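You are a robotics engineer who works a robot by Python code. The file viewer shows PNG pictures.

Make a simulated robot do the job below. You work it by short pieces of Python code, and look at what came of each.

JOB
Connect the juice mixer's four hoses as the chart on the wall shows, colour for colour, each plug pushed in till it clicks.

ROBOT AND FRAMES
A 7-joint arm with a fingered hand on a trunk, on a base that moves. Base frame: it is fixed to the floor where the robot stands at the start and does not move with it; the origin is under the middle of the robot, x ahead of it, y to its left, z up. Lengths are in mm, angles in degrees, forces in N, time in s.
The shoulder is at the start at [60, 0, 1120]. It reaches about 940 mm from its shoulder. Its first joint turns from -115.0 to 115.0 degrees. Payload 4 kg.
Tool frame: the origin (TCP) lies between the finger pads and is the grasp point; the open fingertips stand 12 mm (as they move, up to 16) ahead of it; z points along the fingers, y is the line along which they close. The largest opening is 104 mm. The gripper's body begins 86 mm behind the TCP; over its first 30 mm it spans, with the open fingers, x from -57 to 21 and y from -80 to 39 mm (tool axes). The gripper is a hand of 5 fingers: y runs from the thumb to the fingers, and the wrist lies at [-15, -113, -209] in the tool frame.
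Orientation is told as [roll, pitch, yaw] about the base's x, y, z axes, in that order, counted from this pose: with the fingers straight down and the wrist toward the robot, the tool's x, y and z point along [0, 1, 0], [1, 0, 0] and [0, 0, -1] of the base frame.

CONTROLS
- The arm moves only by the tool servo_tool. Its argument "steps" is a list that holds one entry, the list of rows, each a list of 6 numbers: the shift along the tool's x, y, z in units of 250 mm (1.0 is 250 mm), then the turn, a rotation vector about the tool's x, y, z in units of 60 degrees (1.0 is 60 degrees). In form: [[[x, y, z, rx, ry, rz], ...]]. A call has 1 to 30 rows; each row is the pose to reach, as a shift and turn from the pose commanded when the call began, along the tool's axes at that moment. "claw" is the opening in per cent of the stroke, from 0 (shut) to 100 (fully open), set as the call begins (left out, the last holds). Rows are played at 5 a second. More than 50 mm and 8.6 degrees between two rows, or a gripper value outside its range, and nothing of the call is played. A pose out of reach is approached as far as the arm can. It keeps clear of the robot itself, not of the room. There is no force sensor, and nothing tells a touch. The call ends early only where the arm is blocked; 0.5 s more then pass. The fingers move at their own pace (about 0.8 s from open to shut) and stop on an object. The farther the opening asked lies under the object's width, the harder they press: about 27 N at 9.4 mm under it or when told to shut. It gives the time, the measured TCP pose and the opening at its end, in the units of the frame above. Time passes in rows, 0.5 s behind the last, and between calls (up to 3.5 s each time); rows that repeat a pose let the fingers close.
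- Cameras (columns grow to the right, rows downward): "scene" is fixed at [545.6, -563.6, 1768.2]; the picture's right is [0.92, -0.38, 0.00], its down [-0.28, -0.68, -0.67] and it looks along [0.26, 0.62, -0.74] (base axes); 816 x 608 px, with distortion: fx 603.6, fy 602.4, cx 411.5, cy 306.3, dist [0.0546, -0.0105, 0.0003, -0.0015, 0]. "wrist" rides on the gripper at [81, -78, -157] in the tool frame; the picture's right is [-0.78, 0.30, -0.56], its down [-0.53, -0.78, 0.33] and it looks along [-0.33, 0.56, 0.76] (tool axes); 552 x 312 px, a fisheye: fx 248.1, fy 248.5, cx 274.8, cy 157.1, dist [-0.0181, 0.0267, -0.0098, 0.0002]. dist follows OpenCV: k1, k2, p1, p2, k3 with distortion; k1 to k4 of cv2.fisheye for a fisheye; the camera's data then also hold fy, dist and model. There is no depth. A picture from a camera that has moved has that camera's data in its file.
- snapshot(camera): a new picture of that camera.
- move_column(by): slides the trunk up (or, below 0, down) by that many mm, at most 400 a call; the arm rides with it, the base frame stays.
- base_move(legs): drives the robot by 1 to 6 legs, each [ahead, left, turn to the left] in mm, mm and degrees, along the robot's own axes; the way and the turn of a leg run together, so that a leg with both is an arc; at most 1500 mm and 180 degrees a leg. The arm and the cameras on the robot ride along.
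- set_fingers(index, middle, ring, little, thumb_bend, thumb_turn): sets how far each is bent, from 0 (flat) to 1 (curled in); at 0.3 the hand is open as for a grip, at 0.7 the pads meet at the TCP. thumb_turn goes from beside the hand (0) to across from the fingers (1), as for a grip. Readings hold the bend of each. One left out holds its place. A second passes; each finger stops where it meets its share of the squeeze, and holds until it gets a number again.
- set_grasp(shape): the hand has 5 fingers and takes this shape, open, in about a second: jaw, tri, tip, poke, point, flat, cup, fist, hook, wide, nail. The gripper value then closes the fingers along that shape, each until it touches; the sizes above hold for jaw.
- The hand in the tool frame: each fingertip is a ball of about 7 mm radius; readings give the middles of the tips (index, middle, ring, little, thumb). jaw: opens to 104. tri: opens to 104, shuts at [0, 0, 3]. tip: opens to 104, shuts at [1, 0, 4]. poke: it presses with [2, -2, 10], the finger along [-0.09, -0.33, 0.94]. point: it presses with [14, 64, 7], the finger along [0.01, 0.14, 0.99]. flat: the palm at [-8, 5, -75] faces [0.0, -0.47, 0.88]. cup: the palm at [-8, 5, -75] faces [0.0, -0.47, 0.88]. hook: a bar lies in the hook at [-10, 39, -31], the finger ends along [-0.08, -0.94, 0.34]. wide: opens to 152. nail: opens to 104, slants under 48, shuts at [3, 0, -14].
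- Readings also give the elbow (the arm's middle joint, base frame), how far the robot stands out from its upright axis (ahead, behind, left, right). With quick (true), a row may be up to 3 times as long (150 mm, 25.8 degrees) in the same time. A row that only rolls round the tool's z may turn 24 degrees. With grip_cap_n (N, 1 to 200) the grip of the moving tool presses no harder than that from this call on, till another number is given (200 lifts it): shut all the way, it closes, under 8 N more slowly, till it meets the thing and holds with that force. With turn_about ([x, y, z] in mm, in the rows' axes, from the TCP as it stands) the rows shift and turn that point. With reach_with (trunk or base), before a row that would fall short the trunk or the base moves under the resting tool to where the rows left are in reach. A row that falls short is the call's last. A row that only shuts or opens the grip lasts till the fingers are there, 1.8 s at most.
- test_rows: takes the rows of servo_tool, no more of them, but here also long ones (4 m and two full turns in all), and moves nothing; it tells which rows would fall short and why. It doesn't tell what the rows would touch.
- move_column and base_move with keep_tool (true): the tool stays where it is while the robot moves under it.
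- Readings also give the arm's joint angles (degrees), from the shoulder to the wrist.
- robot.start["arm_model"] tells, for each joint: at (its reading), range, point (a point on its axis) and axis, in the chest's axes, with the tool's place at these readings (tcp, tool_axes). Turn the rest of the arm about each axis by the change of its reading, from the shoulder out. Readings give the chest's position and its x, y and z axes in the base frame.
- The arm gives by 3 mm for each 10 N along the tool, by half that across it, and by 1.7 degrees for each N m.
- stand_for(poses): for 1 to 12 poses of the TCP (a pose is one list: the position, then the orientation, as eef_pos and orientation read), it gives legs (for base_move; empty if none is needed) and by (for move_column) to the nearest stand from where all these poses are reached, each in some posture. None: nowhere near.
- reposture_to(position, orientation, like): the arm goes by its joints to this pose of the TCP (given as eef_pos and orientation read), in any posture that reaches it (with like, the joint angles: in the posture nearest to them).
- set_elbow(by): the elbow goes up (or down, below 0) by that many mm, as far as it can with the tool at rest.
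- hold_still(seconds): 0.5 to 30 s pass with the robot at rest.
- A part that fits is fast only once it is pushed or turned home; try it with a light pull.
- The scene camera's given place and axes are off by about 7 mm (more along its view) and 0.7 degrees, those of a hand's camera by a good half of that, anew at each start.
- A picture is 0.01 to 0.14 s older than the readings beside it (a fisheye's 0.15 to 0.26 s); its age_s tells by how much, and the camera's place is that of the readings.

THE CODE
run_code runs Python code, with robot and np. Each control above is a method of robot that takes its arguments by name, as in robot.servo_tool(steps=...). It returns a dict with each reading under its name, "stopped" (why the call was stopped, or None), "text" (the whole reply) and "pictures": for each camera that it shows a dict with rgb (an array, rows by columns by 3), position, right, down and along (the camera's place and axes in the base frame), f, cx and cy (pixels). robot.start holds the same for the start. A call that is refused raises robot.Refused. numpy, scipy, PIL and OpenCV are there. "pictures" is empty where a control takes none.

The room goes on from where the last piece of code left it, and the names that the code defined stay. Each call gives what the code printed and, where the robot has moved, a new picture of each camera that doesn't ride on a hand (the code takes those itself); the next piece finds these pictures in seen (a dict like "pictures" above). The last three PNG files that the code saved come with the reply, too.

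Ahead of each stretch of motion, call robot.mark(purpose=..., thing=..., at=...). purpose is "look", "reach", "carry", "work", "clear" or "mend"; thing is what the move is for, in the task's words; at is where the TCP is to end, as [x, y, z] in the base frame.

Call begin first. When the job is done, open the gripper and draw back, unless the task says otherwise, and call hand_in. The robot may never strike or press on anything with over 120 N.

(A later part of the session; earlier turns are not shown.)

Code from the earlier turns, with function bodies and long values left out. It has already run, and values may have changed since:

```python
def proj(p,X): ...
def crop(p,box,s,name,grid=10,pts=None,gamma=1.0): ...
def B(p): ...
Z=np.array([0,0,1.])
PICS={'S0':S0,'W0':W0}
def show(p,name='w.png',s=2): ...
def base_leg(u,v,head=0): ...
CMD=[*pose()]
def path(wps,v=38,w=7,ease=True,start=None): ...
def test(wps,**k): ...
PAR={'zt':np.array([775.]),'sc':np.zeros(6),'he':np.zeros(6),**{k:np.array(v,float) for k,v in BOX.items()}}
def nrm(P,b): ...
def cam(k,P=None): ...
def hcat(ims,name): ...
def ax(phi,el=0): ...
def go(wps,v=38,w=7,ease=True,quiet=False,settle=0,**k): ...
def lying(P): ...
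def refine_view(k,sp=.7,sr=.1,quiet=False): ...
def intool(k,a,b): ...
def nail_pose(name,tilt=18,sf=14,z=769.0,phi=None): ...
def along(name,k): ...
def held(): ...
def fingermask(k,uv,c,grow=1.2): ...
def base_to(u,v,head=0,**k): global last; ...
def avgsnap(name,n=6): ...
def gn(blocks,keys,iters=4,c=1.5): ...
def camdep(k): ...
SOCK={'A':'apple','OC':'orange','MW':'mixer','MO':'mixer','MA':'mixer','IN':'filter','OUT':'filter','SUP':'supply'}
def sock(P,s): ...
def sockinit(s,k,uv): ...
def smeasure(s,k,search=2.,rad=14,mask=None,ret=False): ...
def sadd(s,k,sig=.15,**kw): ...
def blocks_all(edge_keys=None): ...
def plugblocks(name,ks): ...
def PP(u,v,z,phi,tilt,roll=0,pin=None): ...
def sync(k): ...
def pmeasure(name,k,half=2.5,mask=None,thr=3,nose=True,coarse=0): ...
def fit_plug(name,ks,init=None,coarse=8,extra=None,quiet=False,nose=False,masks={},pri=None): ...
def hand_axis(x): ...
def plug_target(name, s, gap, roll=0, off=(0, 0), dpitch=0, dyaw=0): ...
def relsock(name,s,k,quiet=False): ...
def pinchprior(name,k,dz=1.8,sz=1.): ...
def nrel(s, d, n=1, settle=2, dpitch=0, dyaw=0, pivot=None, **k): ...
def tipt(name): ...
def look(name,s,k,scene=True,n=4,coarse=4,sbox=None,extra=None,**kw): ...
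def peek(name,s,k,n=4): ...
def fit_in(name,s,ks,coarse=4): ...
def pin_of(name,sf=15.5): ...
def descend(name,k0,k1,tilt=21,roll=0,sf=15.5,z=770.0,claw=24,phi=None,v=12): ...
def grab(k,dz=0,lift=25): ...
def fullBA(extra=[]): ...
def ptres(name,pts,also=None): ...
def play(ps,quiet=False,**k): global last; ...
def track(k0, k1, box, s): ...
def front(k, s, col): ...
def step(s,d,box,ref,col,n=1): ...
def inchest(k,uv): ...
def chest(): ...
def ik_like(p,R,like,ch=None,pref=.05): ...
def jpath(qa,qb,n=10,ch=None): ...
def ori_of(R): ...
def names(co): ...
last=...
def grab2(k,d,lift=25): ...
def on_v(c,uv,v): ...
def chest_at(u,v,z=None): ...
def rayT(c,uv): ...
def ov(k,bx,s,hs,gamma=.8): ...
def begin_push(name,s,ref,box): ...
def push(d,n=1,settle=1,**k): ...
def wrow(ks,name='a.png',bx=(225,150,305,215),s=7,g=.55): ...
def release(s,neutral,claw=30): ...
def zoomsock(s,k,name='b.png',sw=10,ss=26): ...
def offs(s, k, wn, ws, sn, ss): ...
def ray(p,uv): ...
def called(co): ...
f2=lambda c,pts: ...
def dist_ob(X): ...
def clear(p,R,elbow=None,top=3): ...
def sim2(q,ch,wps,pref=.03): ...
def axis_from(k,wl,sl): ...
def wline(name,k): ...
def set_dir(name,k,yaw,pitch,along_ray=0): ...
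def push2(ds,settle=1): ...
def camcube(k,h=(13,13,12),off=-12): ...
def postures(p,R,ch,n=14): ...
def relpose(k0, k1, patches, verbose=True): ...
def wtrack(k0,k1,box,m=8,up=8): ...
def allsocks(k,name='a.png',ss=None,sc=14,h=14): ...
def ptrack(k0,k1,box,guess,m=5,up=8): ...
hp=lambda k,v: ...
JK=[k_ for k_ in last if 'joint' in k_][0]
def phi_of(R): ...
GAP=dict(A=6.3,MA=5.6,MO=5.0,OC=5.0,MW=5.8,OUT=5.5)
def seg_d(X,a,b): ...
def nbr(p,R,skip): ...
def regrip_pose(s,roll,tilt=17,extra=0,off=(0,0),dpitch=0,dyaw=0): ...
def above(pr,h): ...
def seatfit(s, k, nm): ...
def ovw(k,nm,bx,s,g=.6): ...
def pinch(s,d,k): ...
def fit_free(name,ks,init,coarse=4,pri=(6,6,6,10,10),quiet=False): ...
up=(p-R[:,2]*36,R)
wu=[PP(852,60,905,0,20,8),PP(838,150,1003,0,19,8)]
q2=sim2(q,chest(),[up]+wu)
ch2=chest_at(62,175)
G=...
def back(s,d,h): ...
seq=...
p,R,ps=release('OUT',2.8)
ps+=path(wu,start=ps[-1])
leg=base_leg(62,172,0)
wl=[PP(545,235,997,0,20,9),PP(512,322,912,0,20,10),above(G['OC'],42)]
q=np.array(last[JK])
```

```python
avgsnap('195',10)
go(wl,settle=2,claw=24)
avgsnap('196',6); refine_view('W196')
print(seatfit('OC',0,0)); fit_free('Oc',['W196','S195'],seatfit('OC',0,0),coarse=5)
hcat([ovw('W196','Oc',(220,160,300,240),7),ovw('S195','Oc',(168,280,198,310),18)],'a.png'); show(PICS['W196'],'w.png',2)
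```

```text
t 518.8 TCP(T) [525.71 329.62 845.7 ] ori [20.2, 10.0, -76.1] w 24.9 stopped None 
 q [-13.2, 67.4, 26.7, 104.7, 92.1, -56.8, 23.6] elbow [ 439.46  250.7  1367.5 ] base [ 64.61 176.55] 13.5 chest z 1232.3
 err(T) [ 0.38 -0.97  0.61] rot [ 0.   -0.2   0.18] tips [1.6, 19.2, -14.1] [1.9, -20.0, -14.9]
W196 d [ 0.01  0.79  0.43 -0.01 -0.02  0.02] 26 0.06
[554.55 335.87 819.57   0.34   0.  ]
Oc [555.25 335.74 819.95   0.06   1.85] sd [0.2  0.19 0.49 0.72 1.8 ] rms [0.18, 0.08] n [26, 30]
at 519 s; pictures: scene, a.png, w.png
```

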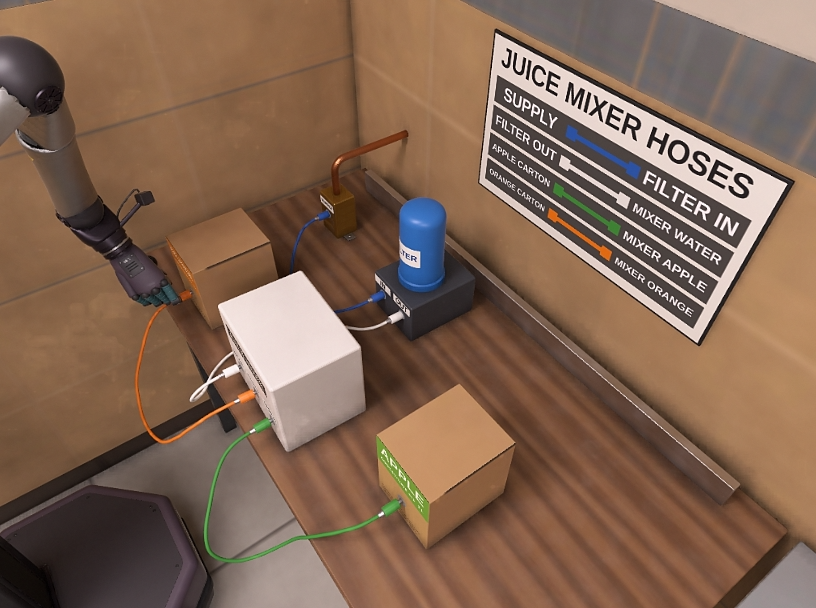

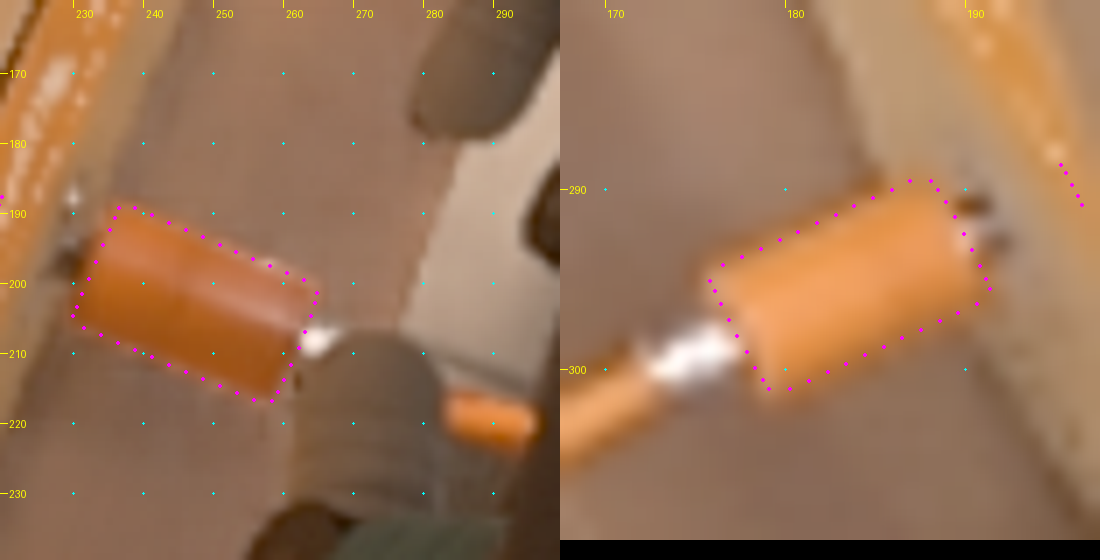

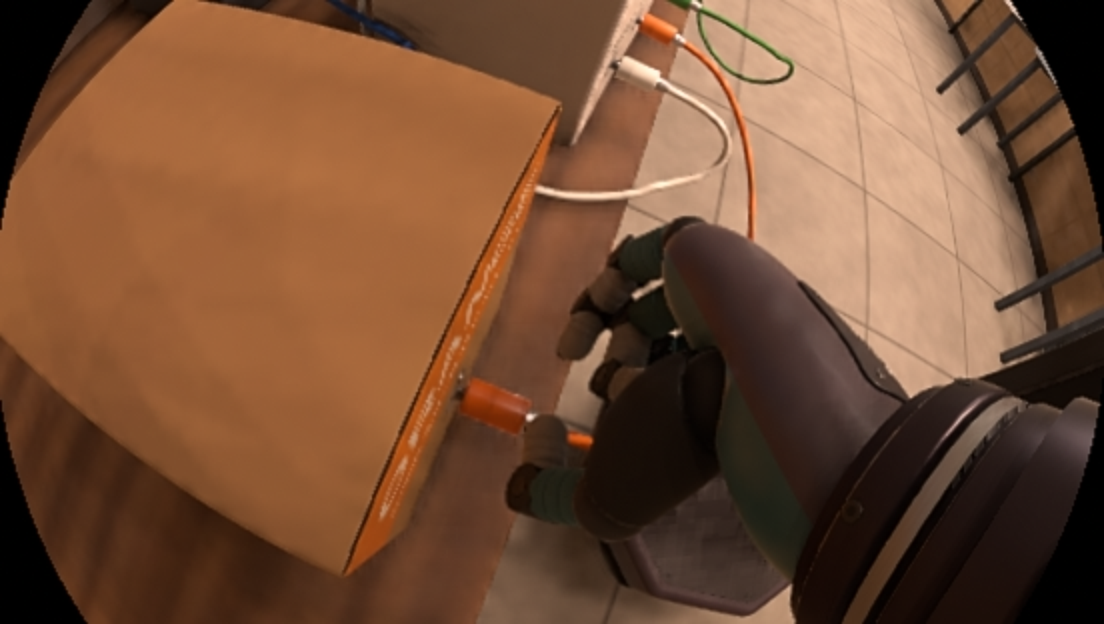

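```python
def lower(s,nm,k0,k1,roll,tilt,extra=0.8,dz=0.3):
    # descend round the plug as it was measured (nm), then look
    x=PAR[nm]; nn=nrm(PAR,SOCK[s]); ll=np.cross(Z,nn); Fp=B(x[:3]); d=Fp-ax(x[3],0)*16.8-sock(PAR,s); GAP[s]=-(Fp-sock(PAR,s))@nn
    sync(k0); G[s]=regrip_pose(s,roll,tilt,extra=extra,off=(d@ll,dz))
    go([above(G[s],16),G[s]],v=14,w=4,settle=2,claw=24)
    avgsnap(k1,6); refine_view('W'+k1); along(nm,'W'+k1); relsock('hR',s,'W'+k1); print('gap',round(GAP[s],1),'plug line left',round(d@ll,1))
    m=proj(cam('S'+k1),sock(PAR,s)-nn*15).astype(int)
    hcat([ovw('W'+k1,'hR',(230,150,315,230),7),ovw('S'+k1,'hR',(m[0]-23,m[1]-23,m[0]+23,m[1]+23),12)],'a.png')
lower('OC','Oc','W196','197',10,20)
```

```text
t 520.3 TCP(T) [539.98 339.08 805.5 ] ori [19.7, 10.1, -76.4] w 24.9 stopped None 
 q [-14.6, 74.0, 25.3, 97.7, 91.1, -55.9, 22.5] elbow [ 450.75  258.41 1331.6 ] base [ 64.61 176.55] 13.5 chest z 1232.3
 err(T) [-1.17  1.59 -1.02] rot [ 0.1   0.3  -0.04] tips [1.6, 19.2, -14.1] [1.9, -20.0, -14.9]
W197 d [-0.32 -0.31 -0.05  0.01 -0.03  0.04] 24 0.07
tips rel. plug front (along, left, up): index,thumb [[-19.3, -18.2, -3.3], [-19.1, 20.2, 4.4]] z [816.  823.7]
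nose tip rel. socket: depth 8.7 left 1.3 up -0.6 | yaw -0.0 pitch -0.2
gap 4.3 plug line left -0.0
at 521 s; pictures: scene, a.png
```

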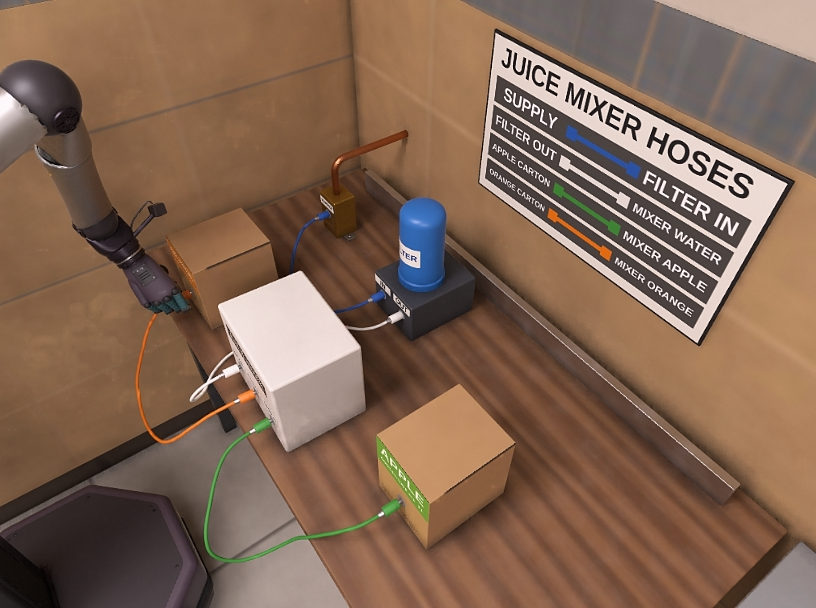

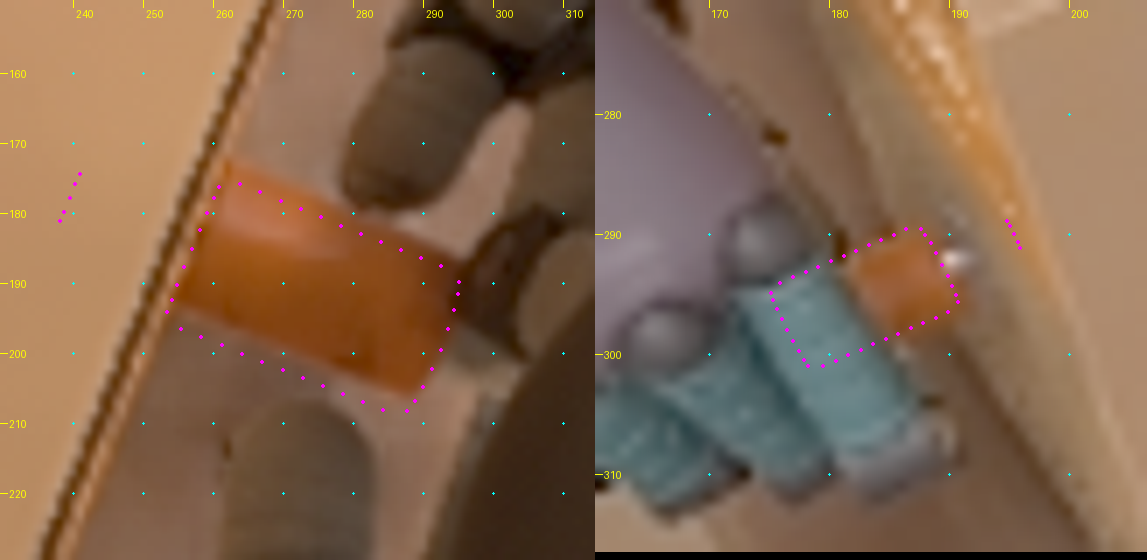

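```python
pinch('OC',(1.2,-1.8,0.2),'198')
robot.mark(purpose='work',thing='orange hose plug home in ORANGE CARTON',at=[float(t) for t in CMD[0]+nrm(PAR,SOCK['OC'])*6])
assert held()
begin_push('hR','OC','198',(150,272,182,308))
push2([(3,0,0),(6,0,0),(9,0,0),(11,0,0)],settle=2)
def rep(s,k0,k1,box=None):
    print('plug rear px',wtrack('W'+k0,'W'+k1,(284,184,300,210)))
    m=proj(cam('S'+k1),sock(PAR,s)-nrm(PAR,SOCK[s])*12).astype(int)
    wrow([k0,k1],bx=(235,150,320,220),s=7)
    hcat([crop(PICS['S'+k],(m[0]-20,m[1]-20,m[0]+20,m[1]+20),14,None,10,gamma=.75) for k in [k0,k1]],'b.png')
    if box: print('box moved',np.round(track('S'+k0,'S'+k1,box,s),1))
rep('OC','198','199',(200,225,260,275))
```

```text
width 12.3 9.1 tips [3.6, 11.1, -14.8] [3.4, -13.8, -15.3]
nose tip rel. socket: depth 10.2 left -1.0 up 0.4 | yaw 0.0 pitch -0.3
199 cmd 11.0 | scene 2.9 (side 0.2) | wrist 3.3 (l -0.5 u 0.0) | reading 4.0 (l -0.2 u 0.5) tips [3.1, 11.0, -13.5] [-0.3, -12.9, -15.9] w 8.7 None
plug rear px [ 0.88 -0.62]
box moved [0. 0.]
at 524 s; pictures: scene, a.png, b.png
```

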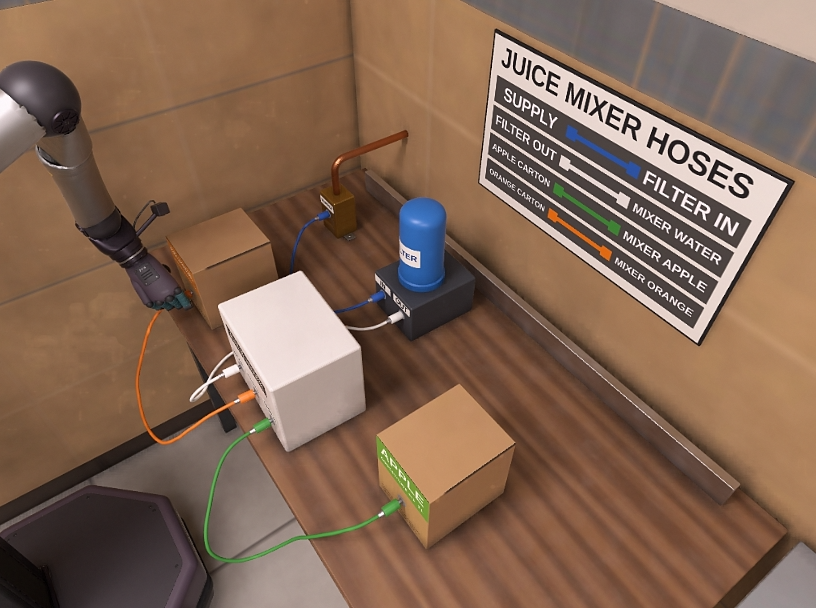

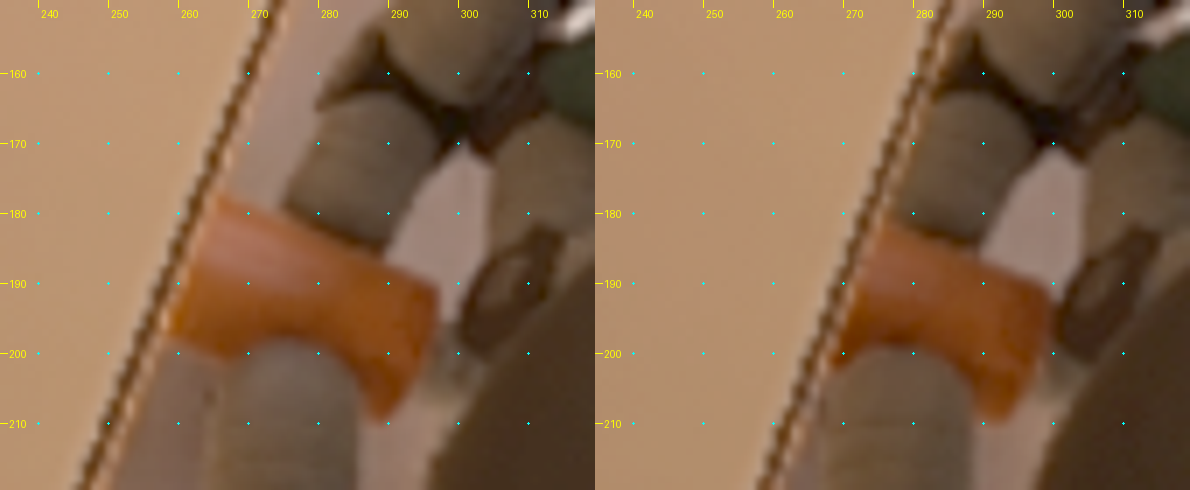

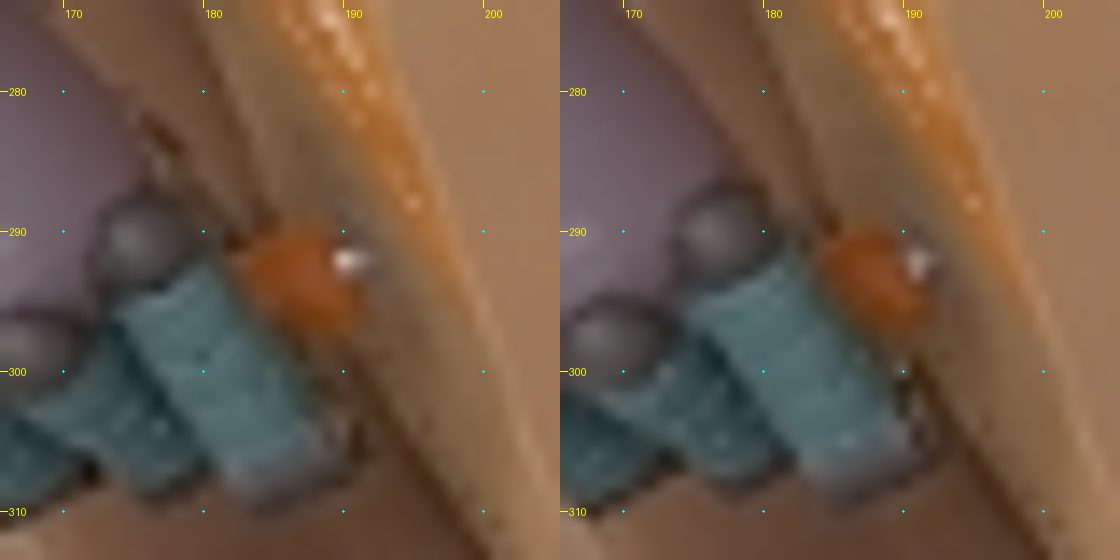

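```python
push2([(1.5,0.2,0),(3,0.4,0)],settle=2)
rep('OC','198','200',(200,225,260,275))
```

```text
200 cmd 14.0 | scene 7.0 (side 0.1) | wrist 6.6 (l -0.2 u -0.4) | reading 8.2 (l -1.1 u 0.3) tips [3.1, 11.0, -13.5] [-0.3, -12.9, -15.9] w 9.3 None
plug rear px [ 1.88 -0.25]
box moved [0. 0.]
at 526 s; pictures: scene, a.png, b.png
```

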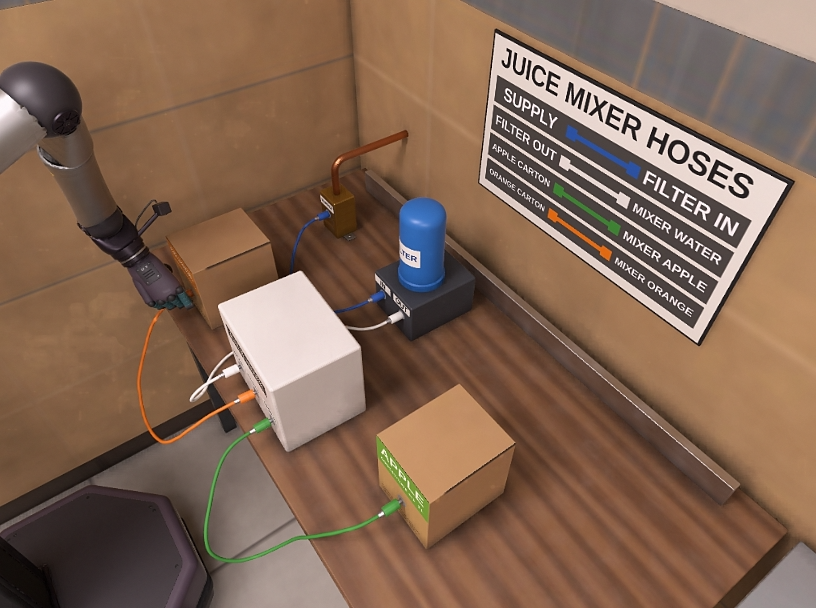

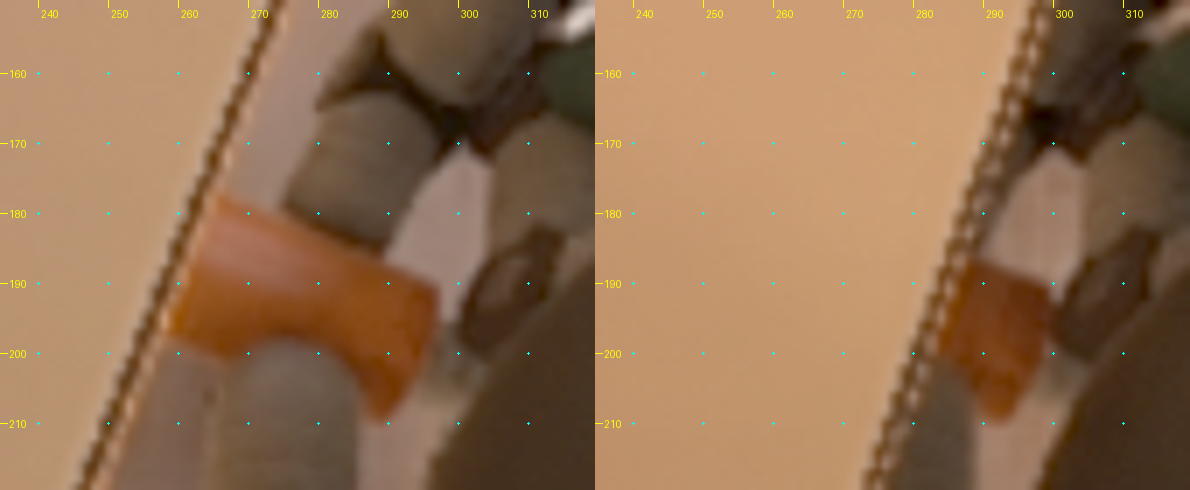

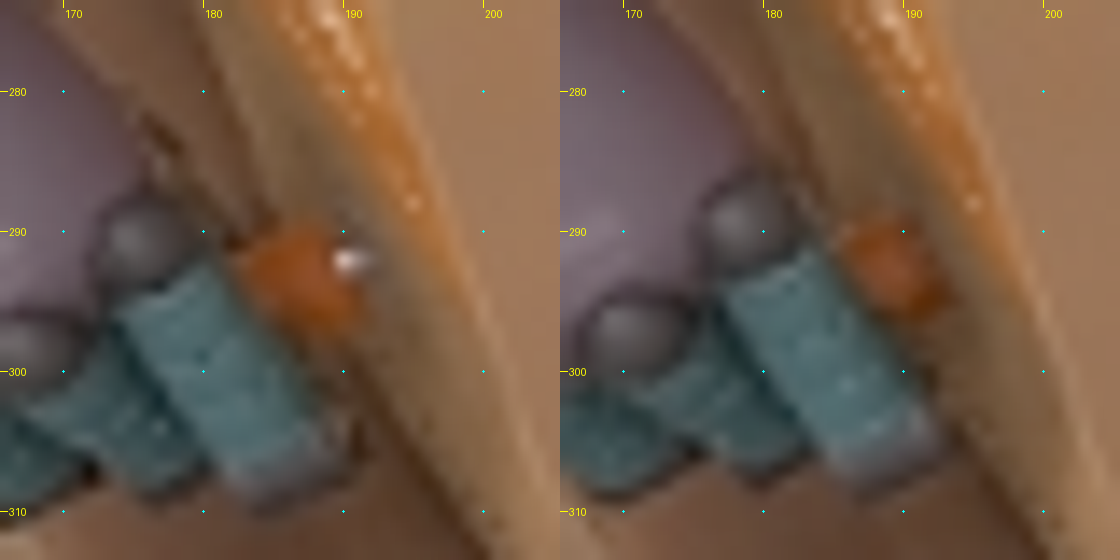

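```python
push2([(-4.5,0,0),(-9.5,-0.3,0),(-12.3,-0.4,0)],settle=1)
rep('OC','200','201'); print(front('S198','OC','O'),front('S200','OC','O'),front('S201','OC','O'))
```

```text
201 cmd 1.7 | scene 4.1 (side 0.5) | wrist 4.3 (l -0.8 u 0.4) | reading 6.1 (l -1.0 u 0.8) tips [3.1, 11.0, -13.5] [2.1, -14.6, -14.7] w 8.8 None
plug rear px [-2.    0.38]
[3.29 3.29] [0.95 0.13] [0.9  0.51]
at 527 s; pictures: scene, a.png, b.png
```

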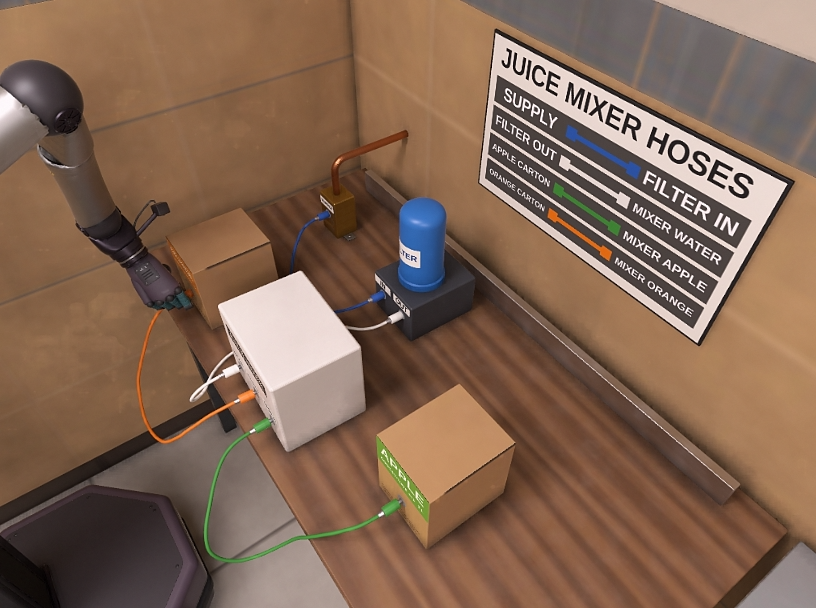

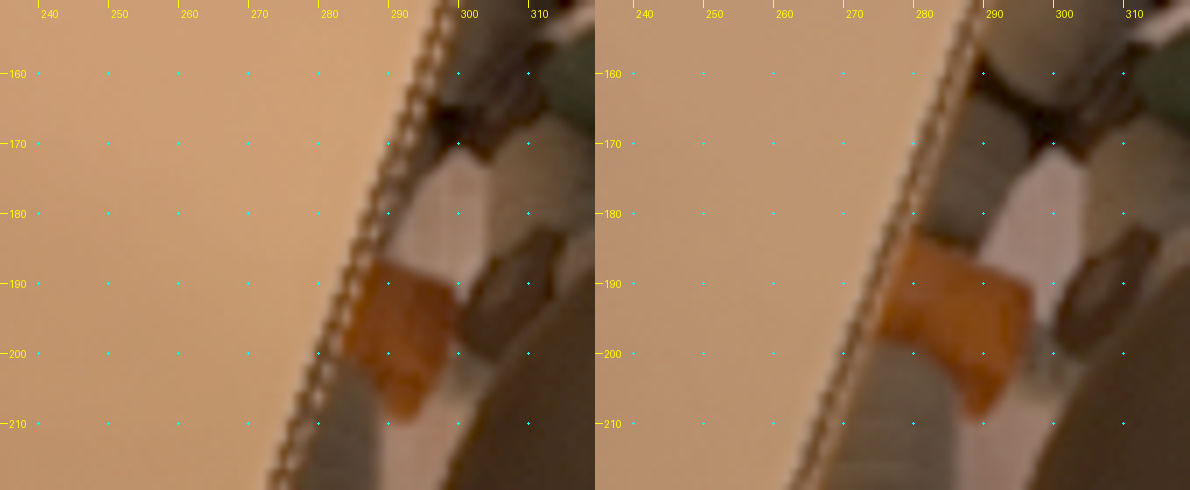

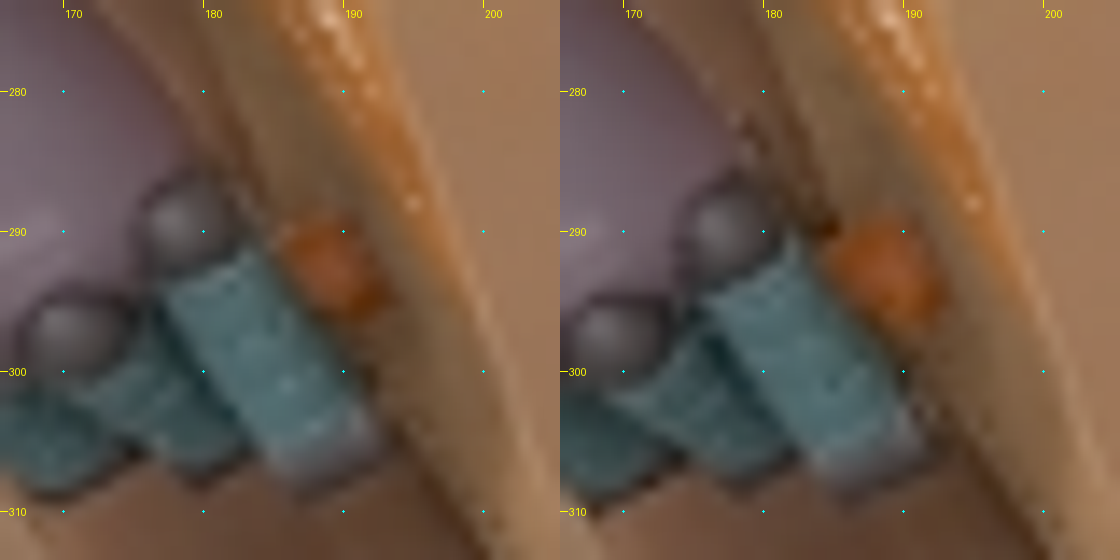

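```python
def leave(s,neutral,what):
    p,R=CMD; robot.mark(purpose='clear',thing=what,at=[float(t) for t in p-R[:,2]*36])
    p,R,ps=release(s,neutral); return ps
ps=leave('OC',2.6,'orange hose plug in ORANGE CARTON')
wl=[PP(512,290,885,0,20,9),PP(505,170,885,-2,21,5),back('MW',2,44)]
play(ps,claw=24,quiet=True)
robot.mark(purpose='mend',thing='white hose plug at MIXER WATER, not yet clicked',at=[float(t) for t in G['MW'][0]])
go(wl,settle=2)
avgsnap('202',8); refine_view('W202')
print(seatfit('MW',0,0)); fit_free('Wm',['W202','S195'],seatfit('MW',0,0),coarse=4)
hcat([ovw('W202','Wm',(215,160,295,240),7),ovw('S195','Wm',(215,355,245,385),18)],'a.png'); show(PICS['W202'],'w.png',2)
allsocks('S202','b.png',ss=['OC','IN','OUT','SUP'],sc=14); print(front('S202','OC','O'))
```

```text
t 531.7 TCP(T) [517.56  88.69 846.2 ] ori [20.7, 4.1, -79.0] w 25.6 stopped None 
 q [6.8, 63.3, 9.6, 117.8, 66.0, -46.1, 30.6] elbow [ 433.3   141.58 1391.3 ] base [ 64.61 176.55] 13.5 chest z 1233.3
 err(T) [-2.44 -0.42 -0.25] rot [ 0.11  0.3  -0.09] tips [1.8, 20.2, -13.0] [1.5, -21.2, -15.0]
[552.5   90.37 818.9   -2.24   0.  ]
Wm [551.56  89.86 820.69  -1.52  -0.89] sd [0.19 0.21 0.45 0.81 1.66] rms [0.46, 0.14] n [27, 30]
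[0.87 0.73]
at 532 s; pictures: scene, a.png, w.png, b.png
```

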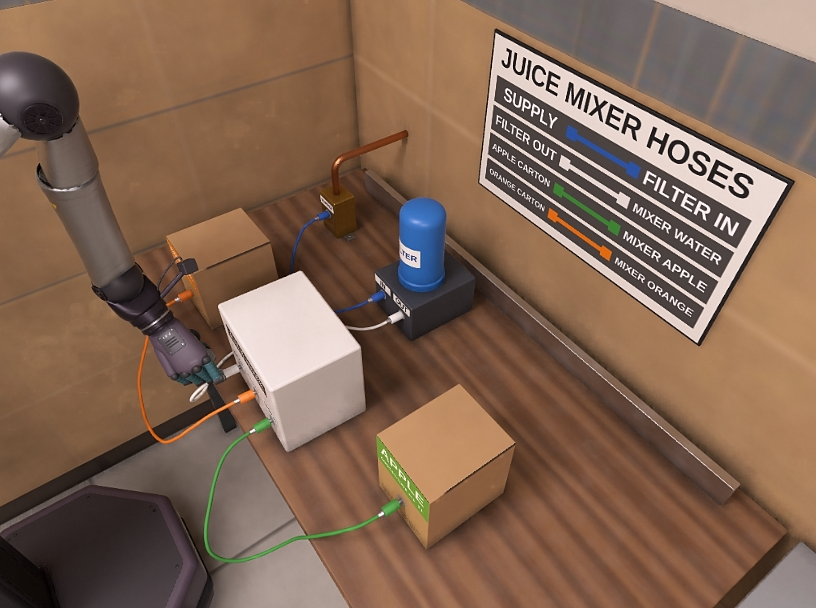

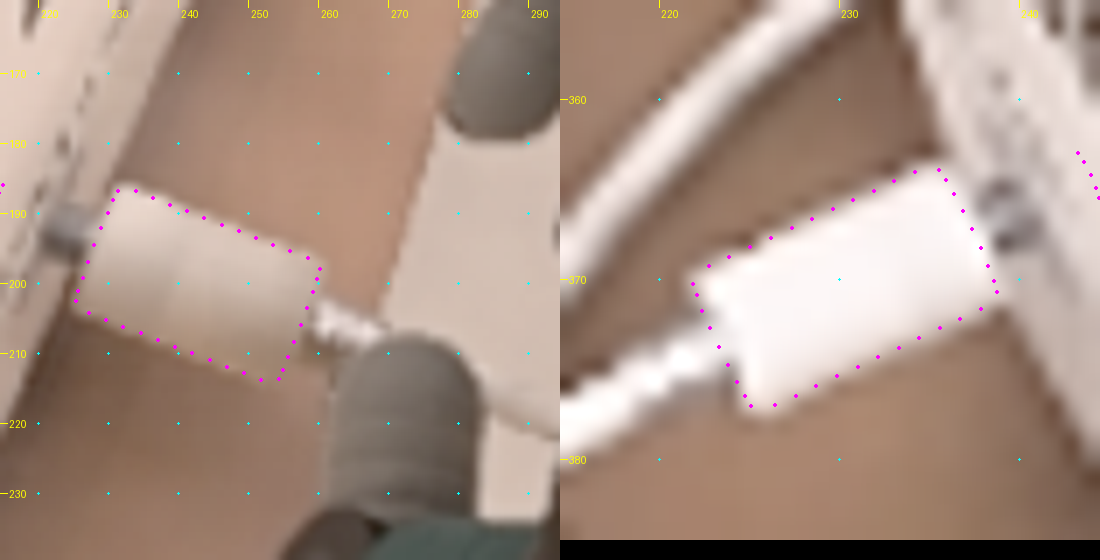

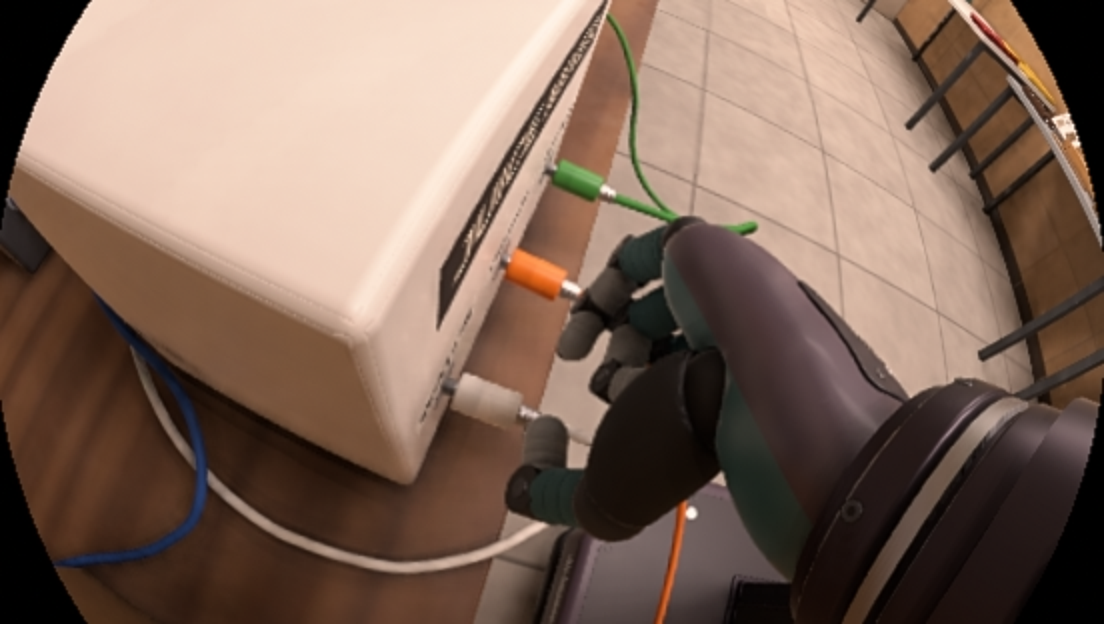

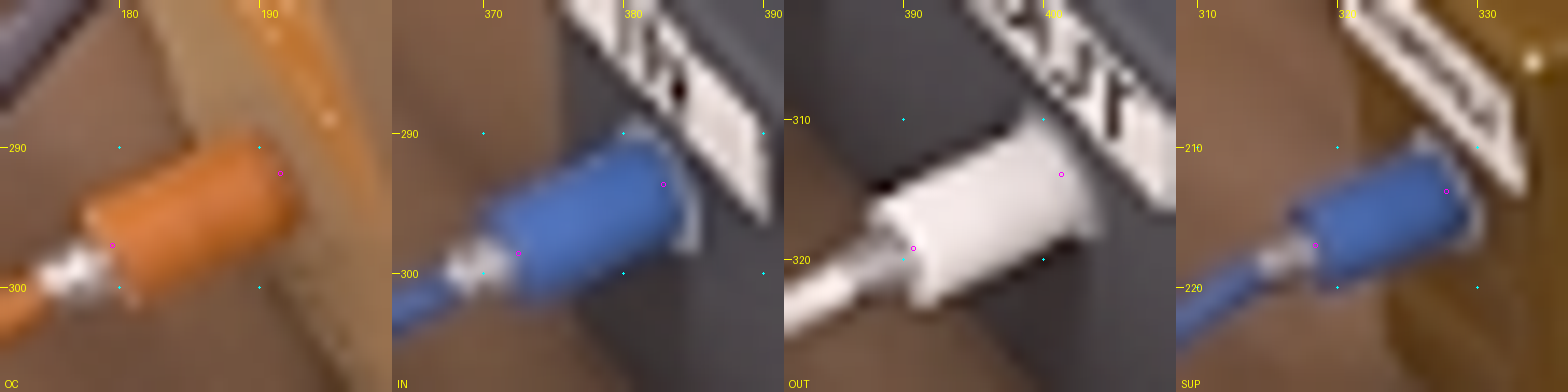

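```python
lower('MW','Wm','W202','203',4,21,extra=1.2,dz=1.0)
```

```text
t 533.4 TCP(T) [540.06  89.93 805.3 ] ori [21.1, 3.8, -79.0] w 25.6 stopped None 
 q [5.9, 70.7, 8.9, 110.1, 65.4, -46.3, 30.7] elbow [ 453.86  140.3  1347.9 ] base [ 64.61 176.55] 13.5 chest z 1233.3
 err(T) [ 1.93 -0.58 -1.17] rot [-0.2  -0.09 -0.12] tips [1.8, 20.2, -13.0] [1.5, -21.2, -15.0]
tips rel. plug front (along, left, up): index,thumb [[-15.6, -21.4, -4.1], [-16.1, 19.8, 0.3]] z [816.8 821.3]
nose tip rel. socket: depth 9.6 left -1.5 up -0.0 | yaw -0.1 pitch 0.1
gap 6.7 plug line left -0.8
at 534 s; pictures: scene, a.png
```

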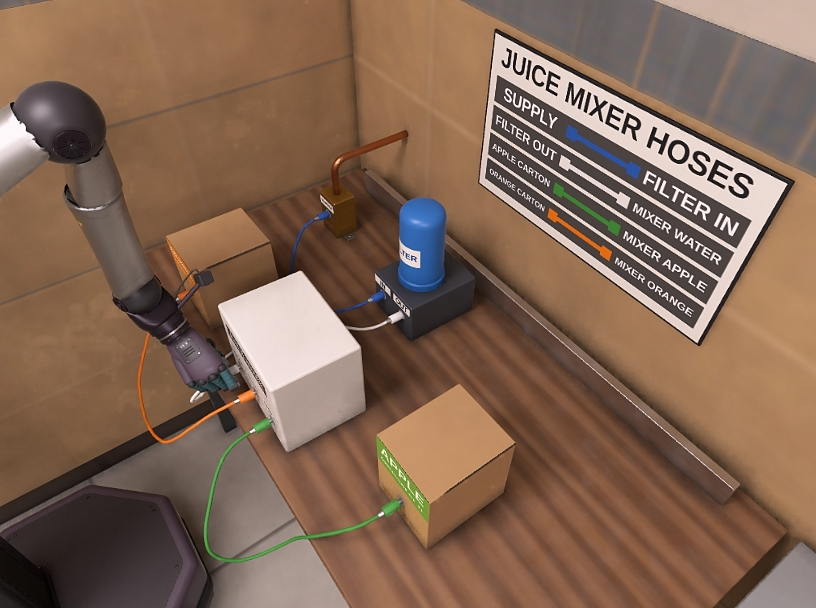

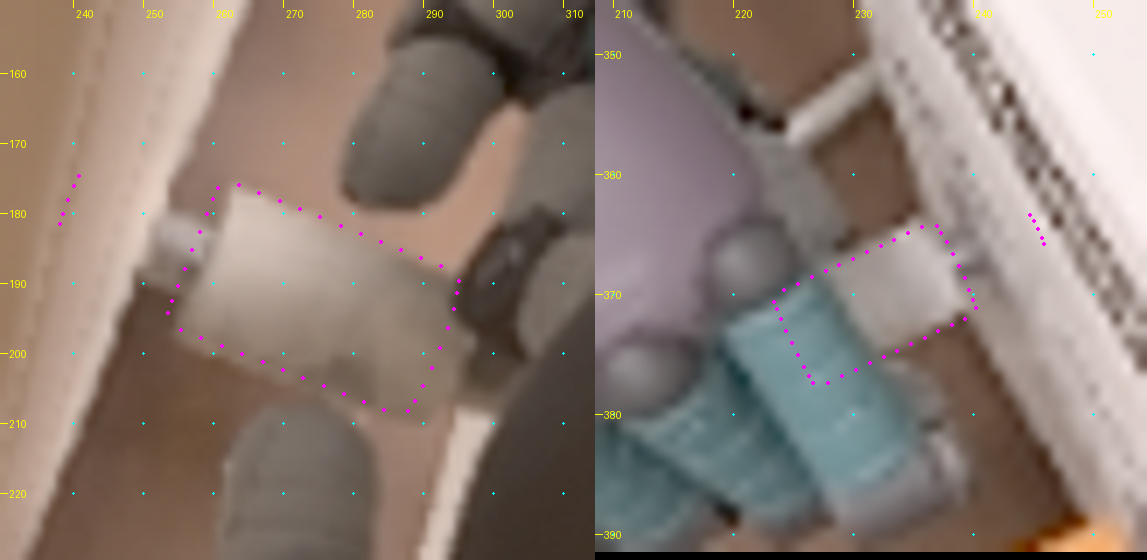

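```python
pinch('MW',(-0.3,0.3,0.5),'204')
robot.mark(purpose='work',thing='white hose plug home in MIXER WATER',at=[float(t) for t in CMD[0]+nrm(PAR,SOCK['MW'])*7])
assert held()
begin_push('hR','MW','204',(192,345,228,385))
push2([(3,0,0),(6,0.2,0),(9,0.4,0),(11.5,0.6,0),(14,0.7,0)],settle=2)
rep('MW','204','205',(285,400,340,440))
```

```text
width 13.9 11.0 tips [4.2, 11.7, -14.0] [3.3, -14.6, -13.8]
nose tip rel. socket: depth 8.5 left -1.9 up 1.7 | yaw -0.1 pitch 0.1
205 cmd 14.0 | scene 8.1 (side 1.1) | wrist 8.6 (l 0.9 u -0.6) | reading 7.5 (l 0.1 u -0.6) tips [3.1, 11.3, -13.8] [1.1, -12.8, -16.1] w 9.7 None
plug rear px [1.25 0.  ]
box moved [29.5  2.1]
at 538 s; pictures: scene, a.png, b.png
```

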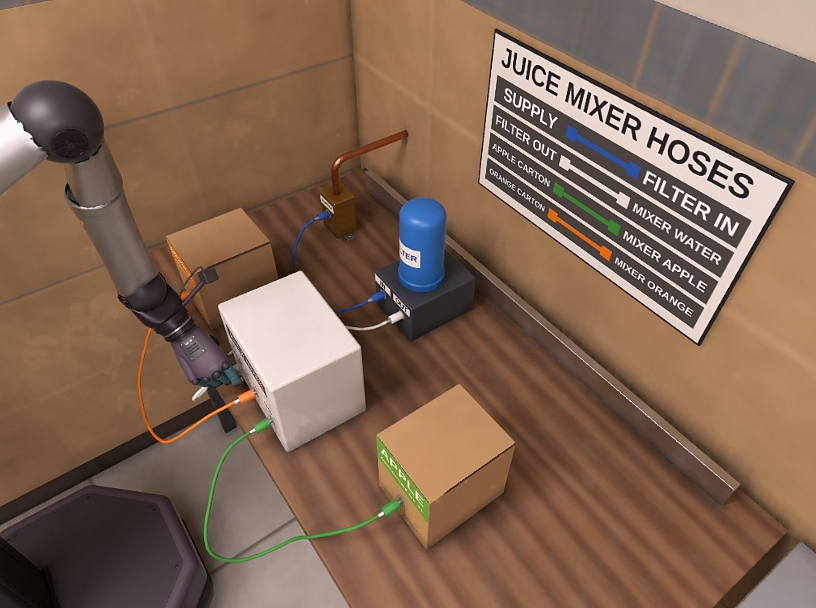

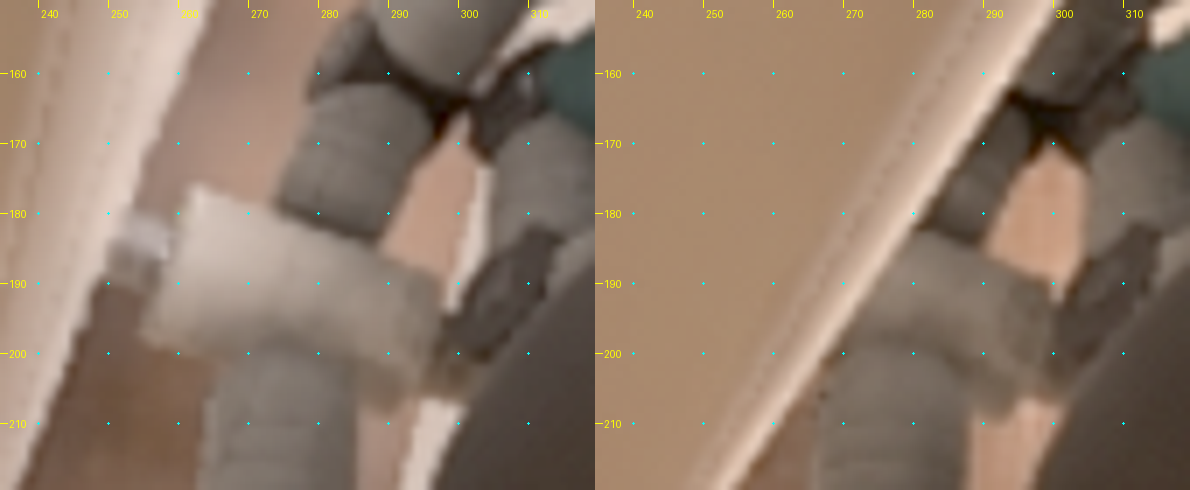

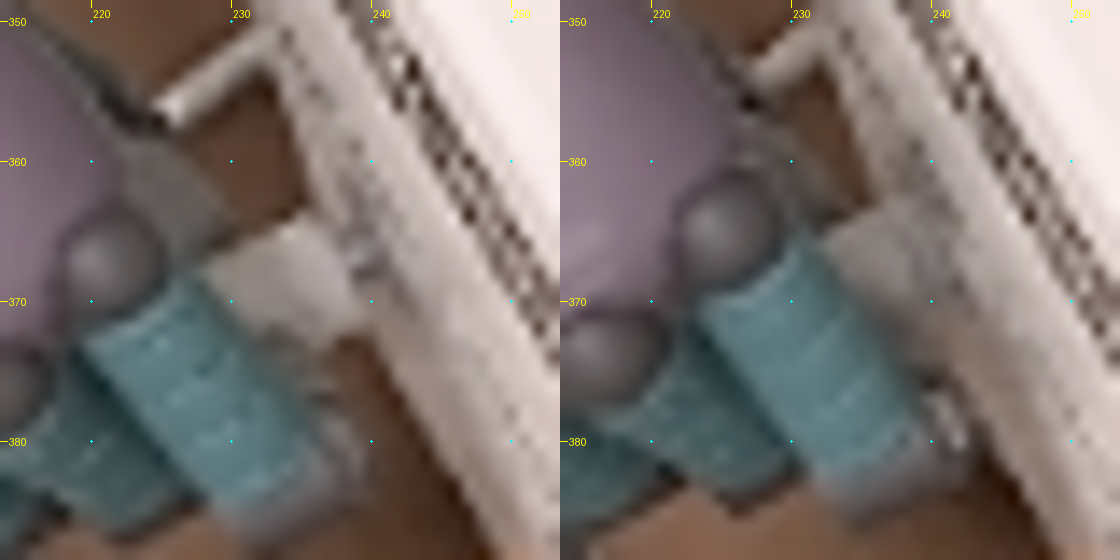

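```python
push2([(-4,-0.2,0),(-8.5,-0.5,0),(-11,-0.7,0)],settle=1)
rep('MW','205','206'); print('mixer',np.round(track('S195','S206',(275,425,305,455),'MW'),1))
```

```text
206 cmd 3.0 | scene 6.2 (side 1.2) | wrist 6.3 (l 1.7 u 0.2) | reading 5.7 (l 1.2 u 0.6) tips [4.5, 11.2, -14.5] [2.9, -14.1, -14.2] w 9.1 None
plug rear px [-1.38  0.  ]
mixer [0. 0.]
at 539 s; pictures: scene, a.png, b.png
```

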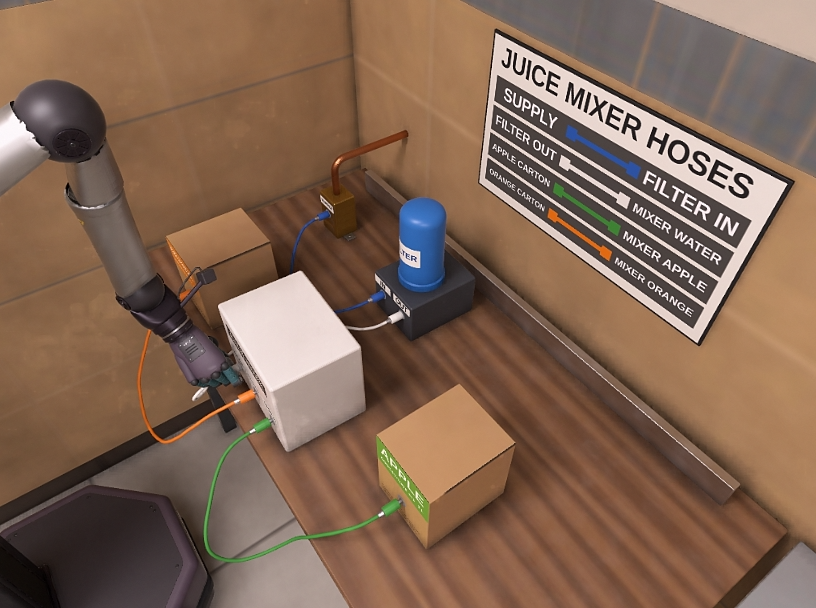

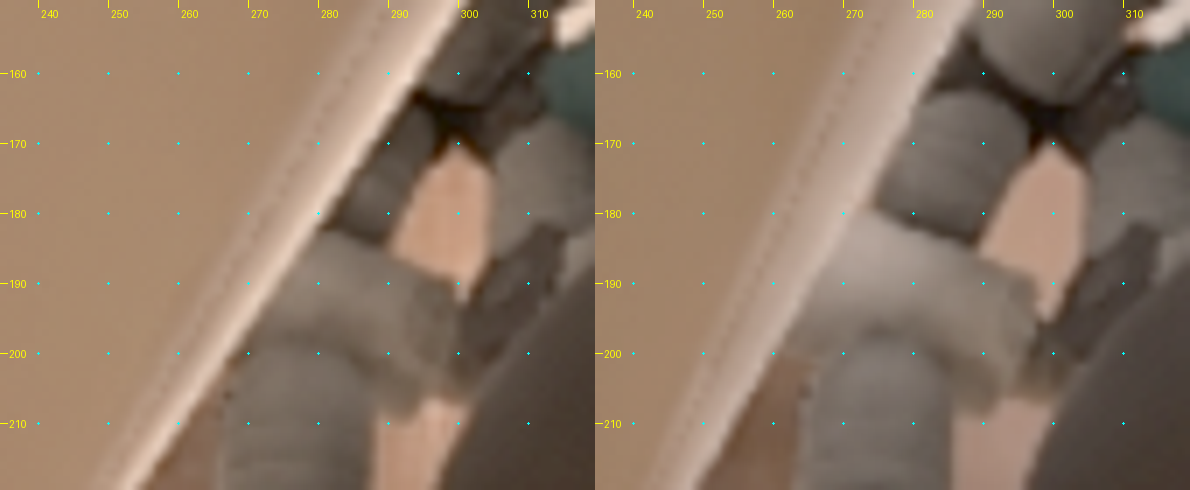

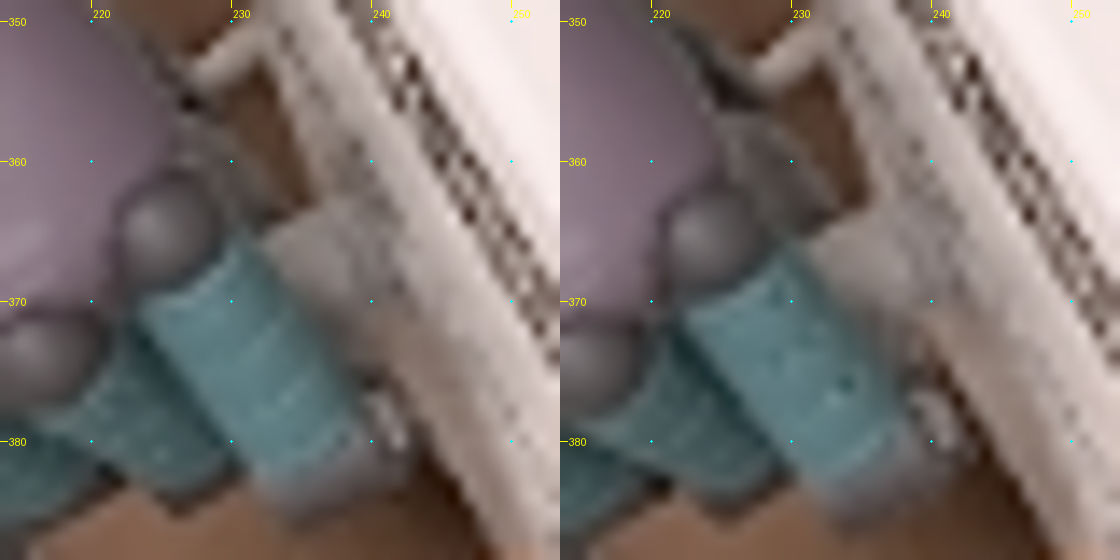

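```python
ps=leave('MW',3.0,'white hose plug in MIXER WATER')
play(ps,claw=24,quiet=True)
robot.mark(purpose='mend',thing='orange hose plug at MIXER ORANGE, not yet clicked',at=[float(t) for t in G['MO'][0]])
a0=back('MO',2,44); mid=((CMD[0]+a0[0])/2+Z*8-nrm(PAR,SOCK['MO'])*6,a0[1])
go([mid,a0],v=24,settle=2)
avgsnap('207',8); refine_view('W207')
print(seatfit('MO',0,0)); fit_free('Om',['W207','S195'],seatfit('MO',0,0),coarse=4)
hcat([ovw('W207','Om',(215,160,295,240),7),ovw('S195','Om',(230,380,260,410),18)],'a.png'); show(PICS['W207'],'w.png',2)
```

```text
t 543.1 TCP(T) [520.5   15.33 847.  ] ori [21.1, 7.9, -79.0] w 25.3 stopped None 
 q [17.9, 61.4, 5.2, 117.2, 52.1, -37.4, 32.0] elbow [ 418.3    79.67 1402.  ] base [ 64.61 176.55] 13.5 chest z 1232.8
 err(T) [2.71 0.41 0.5 ] rot [-0.1  -0.09 -0.12] tips [2.9, 20.1, -14.1] [3.1, -20.4, -14.8]
[550.36  18.09 819.2   -2.24   0.  ]
Om [550.46  16.92 822.29  -4.09   1.22] sd [0.18 0.19 0.47 0.7  1.67] rms [0.23, 0.2] n [28, 30]
at 543 s; pictures: scene, a.png, w.png
```

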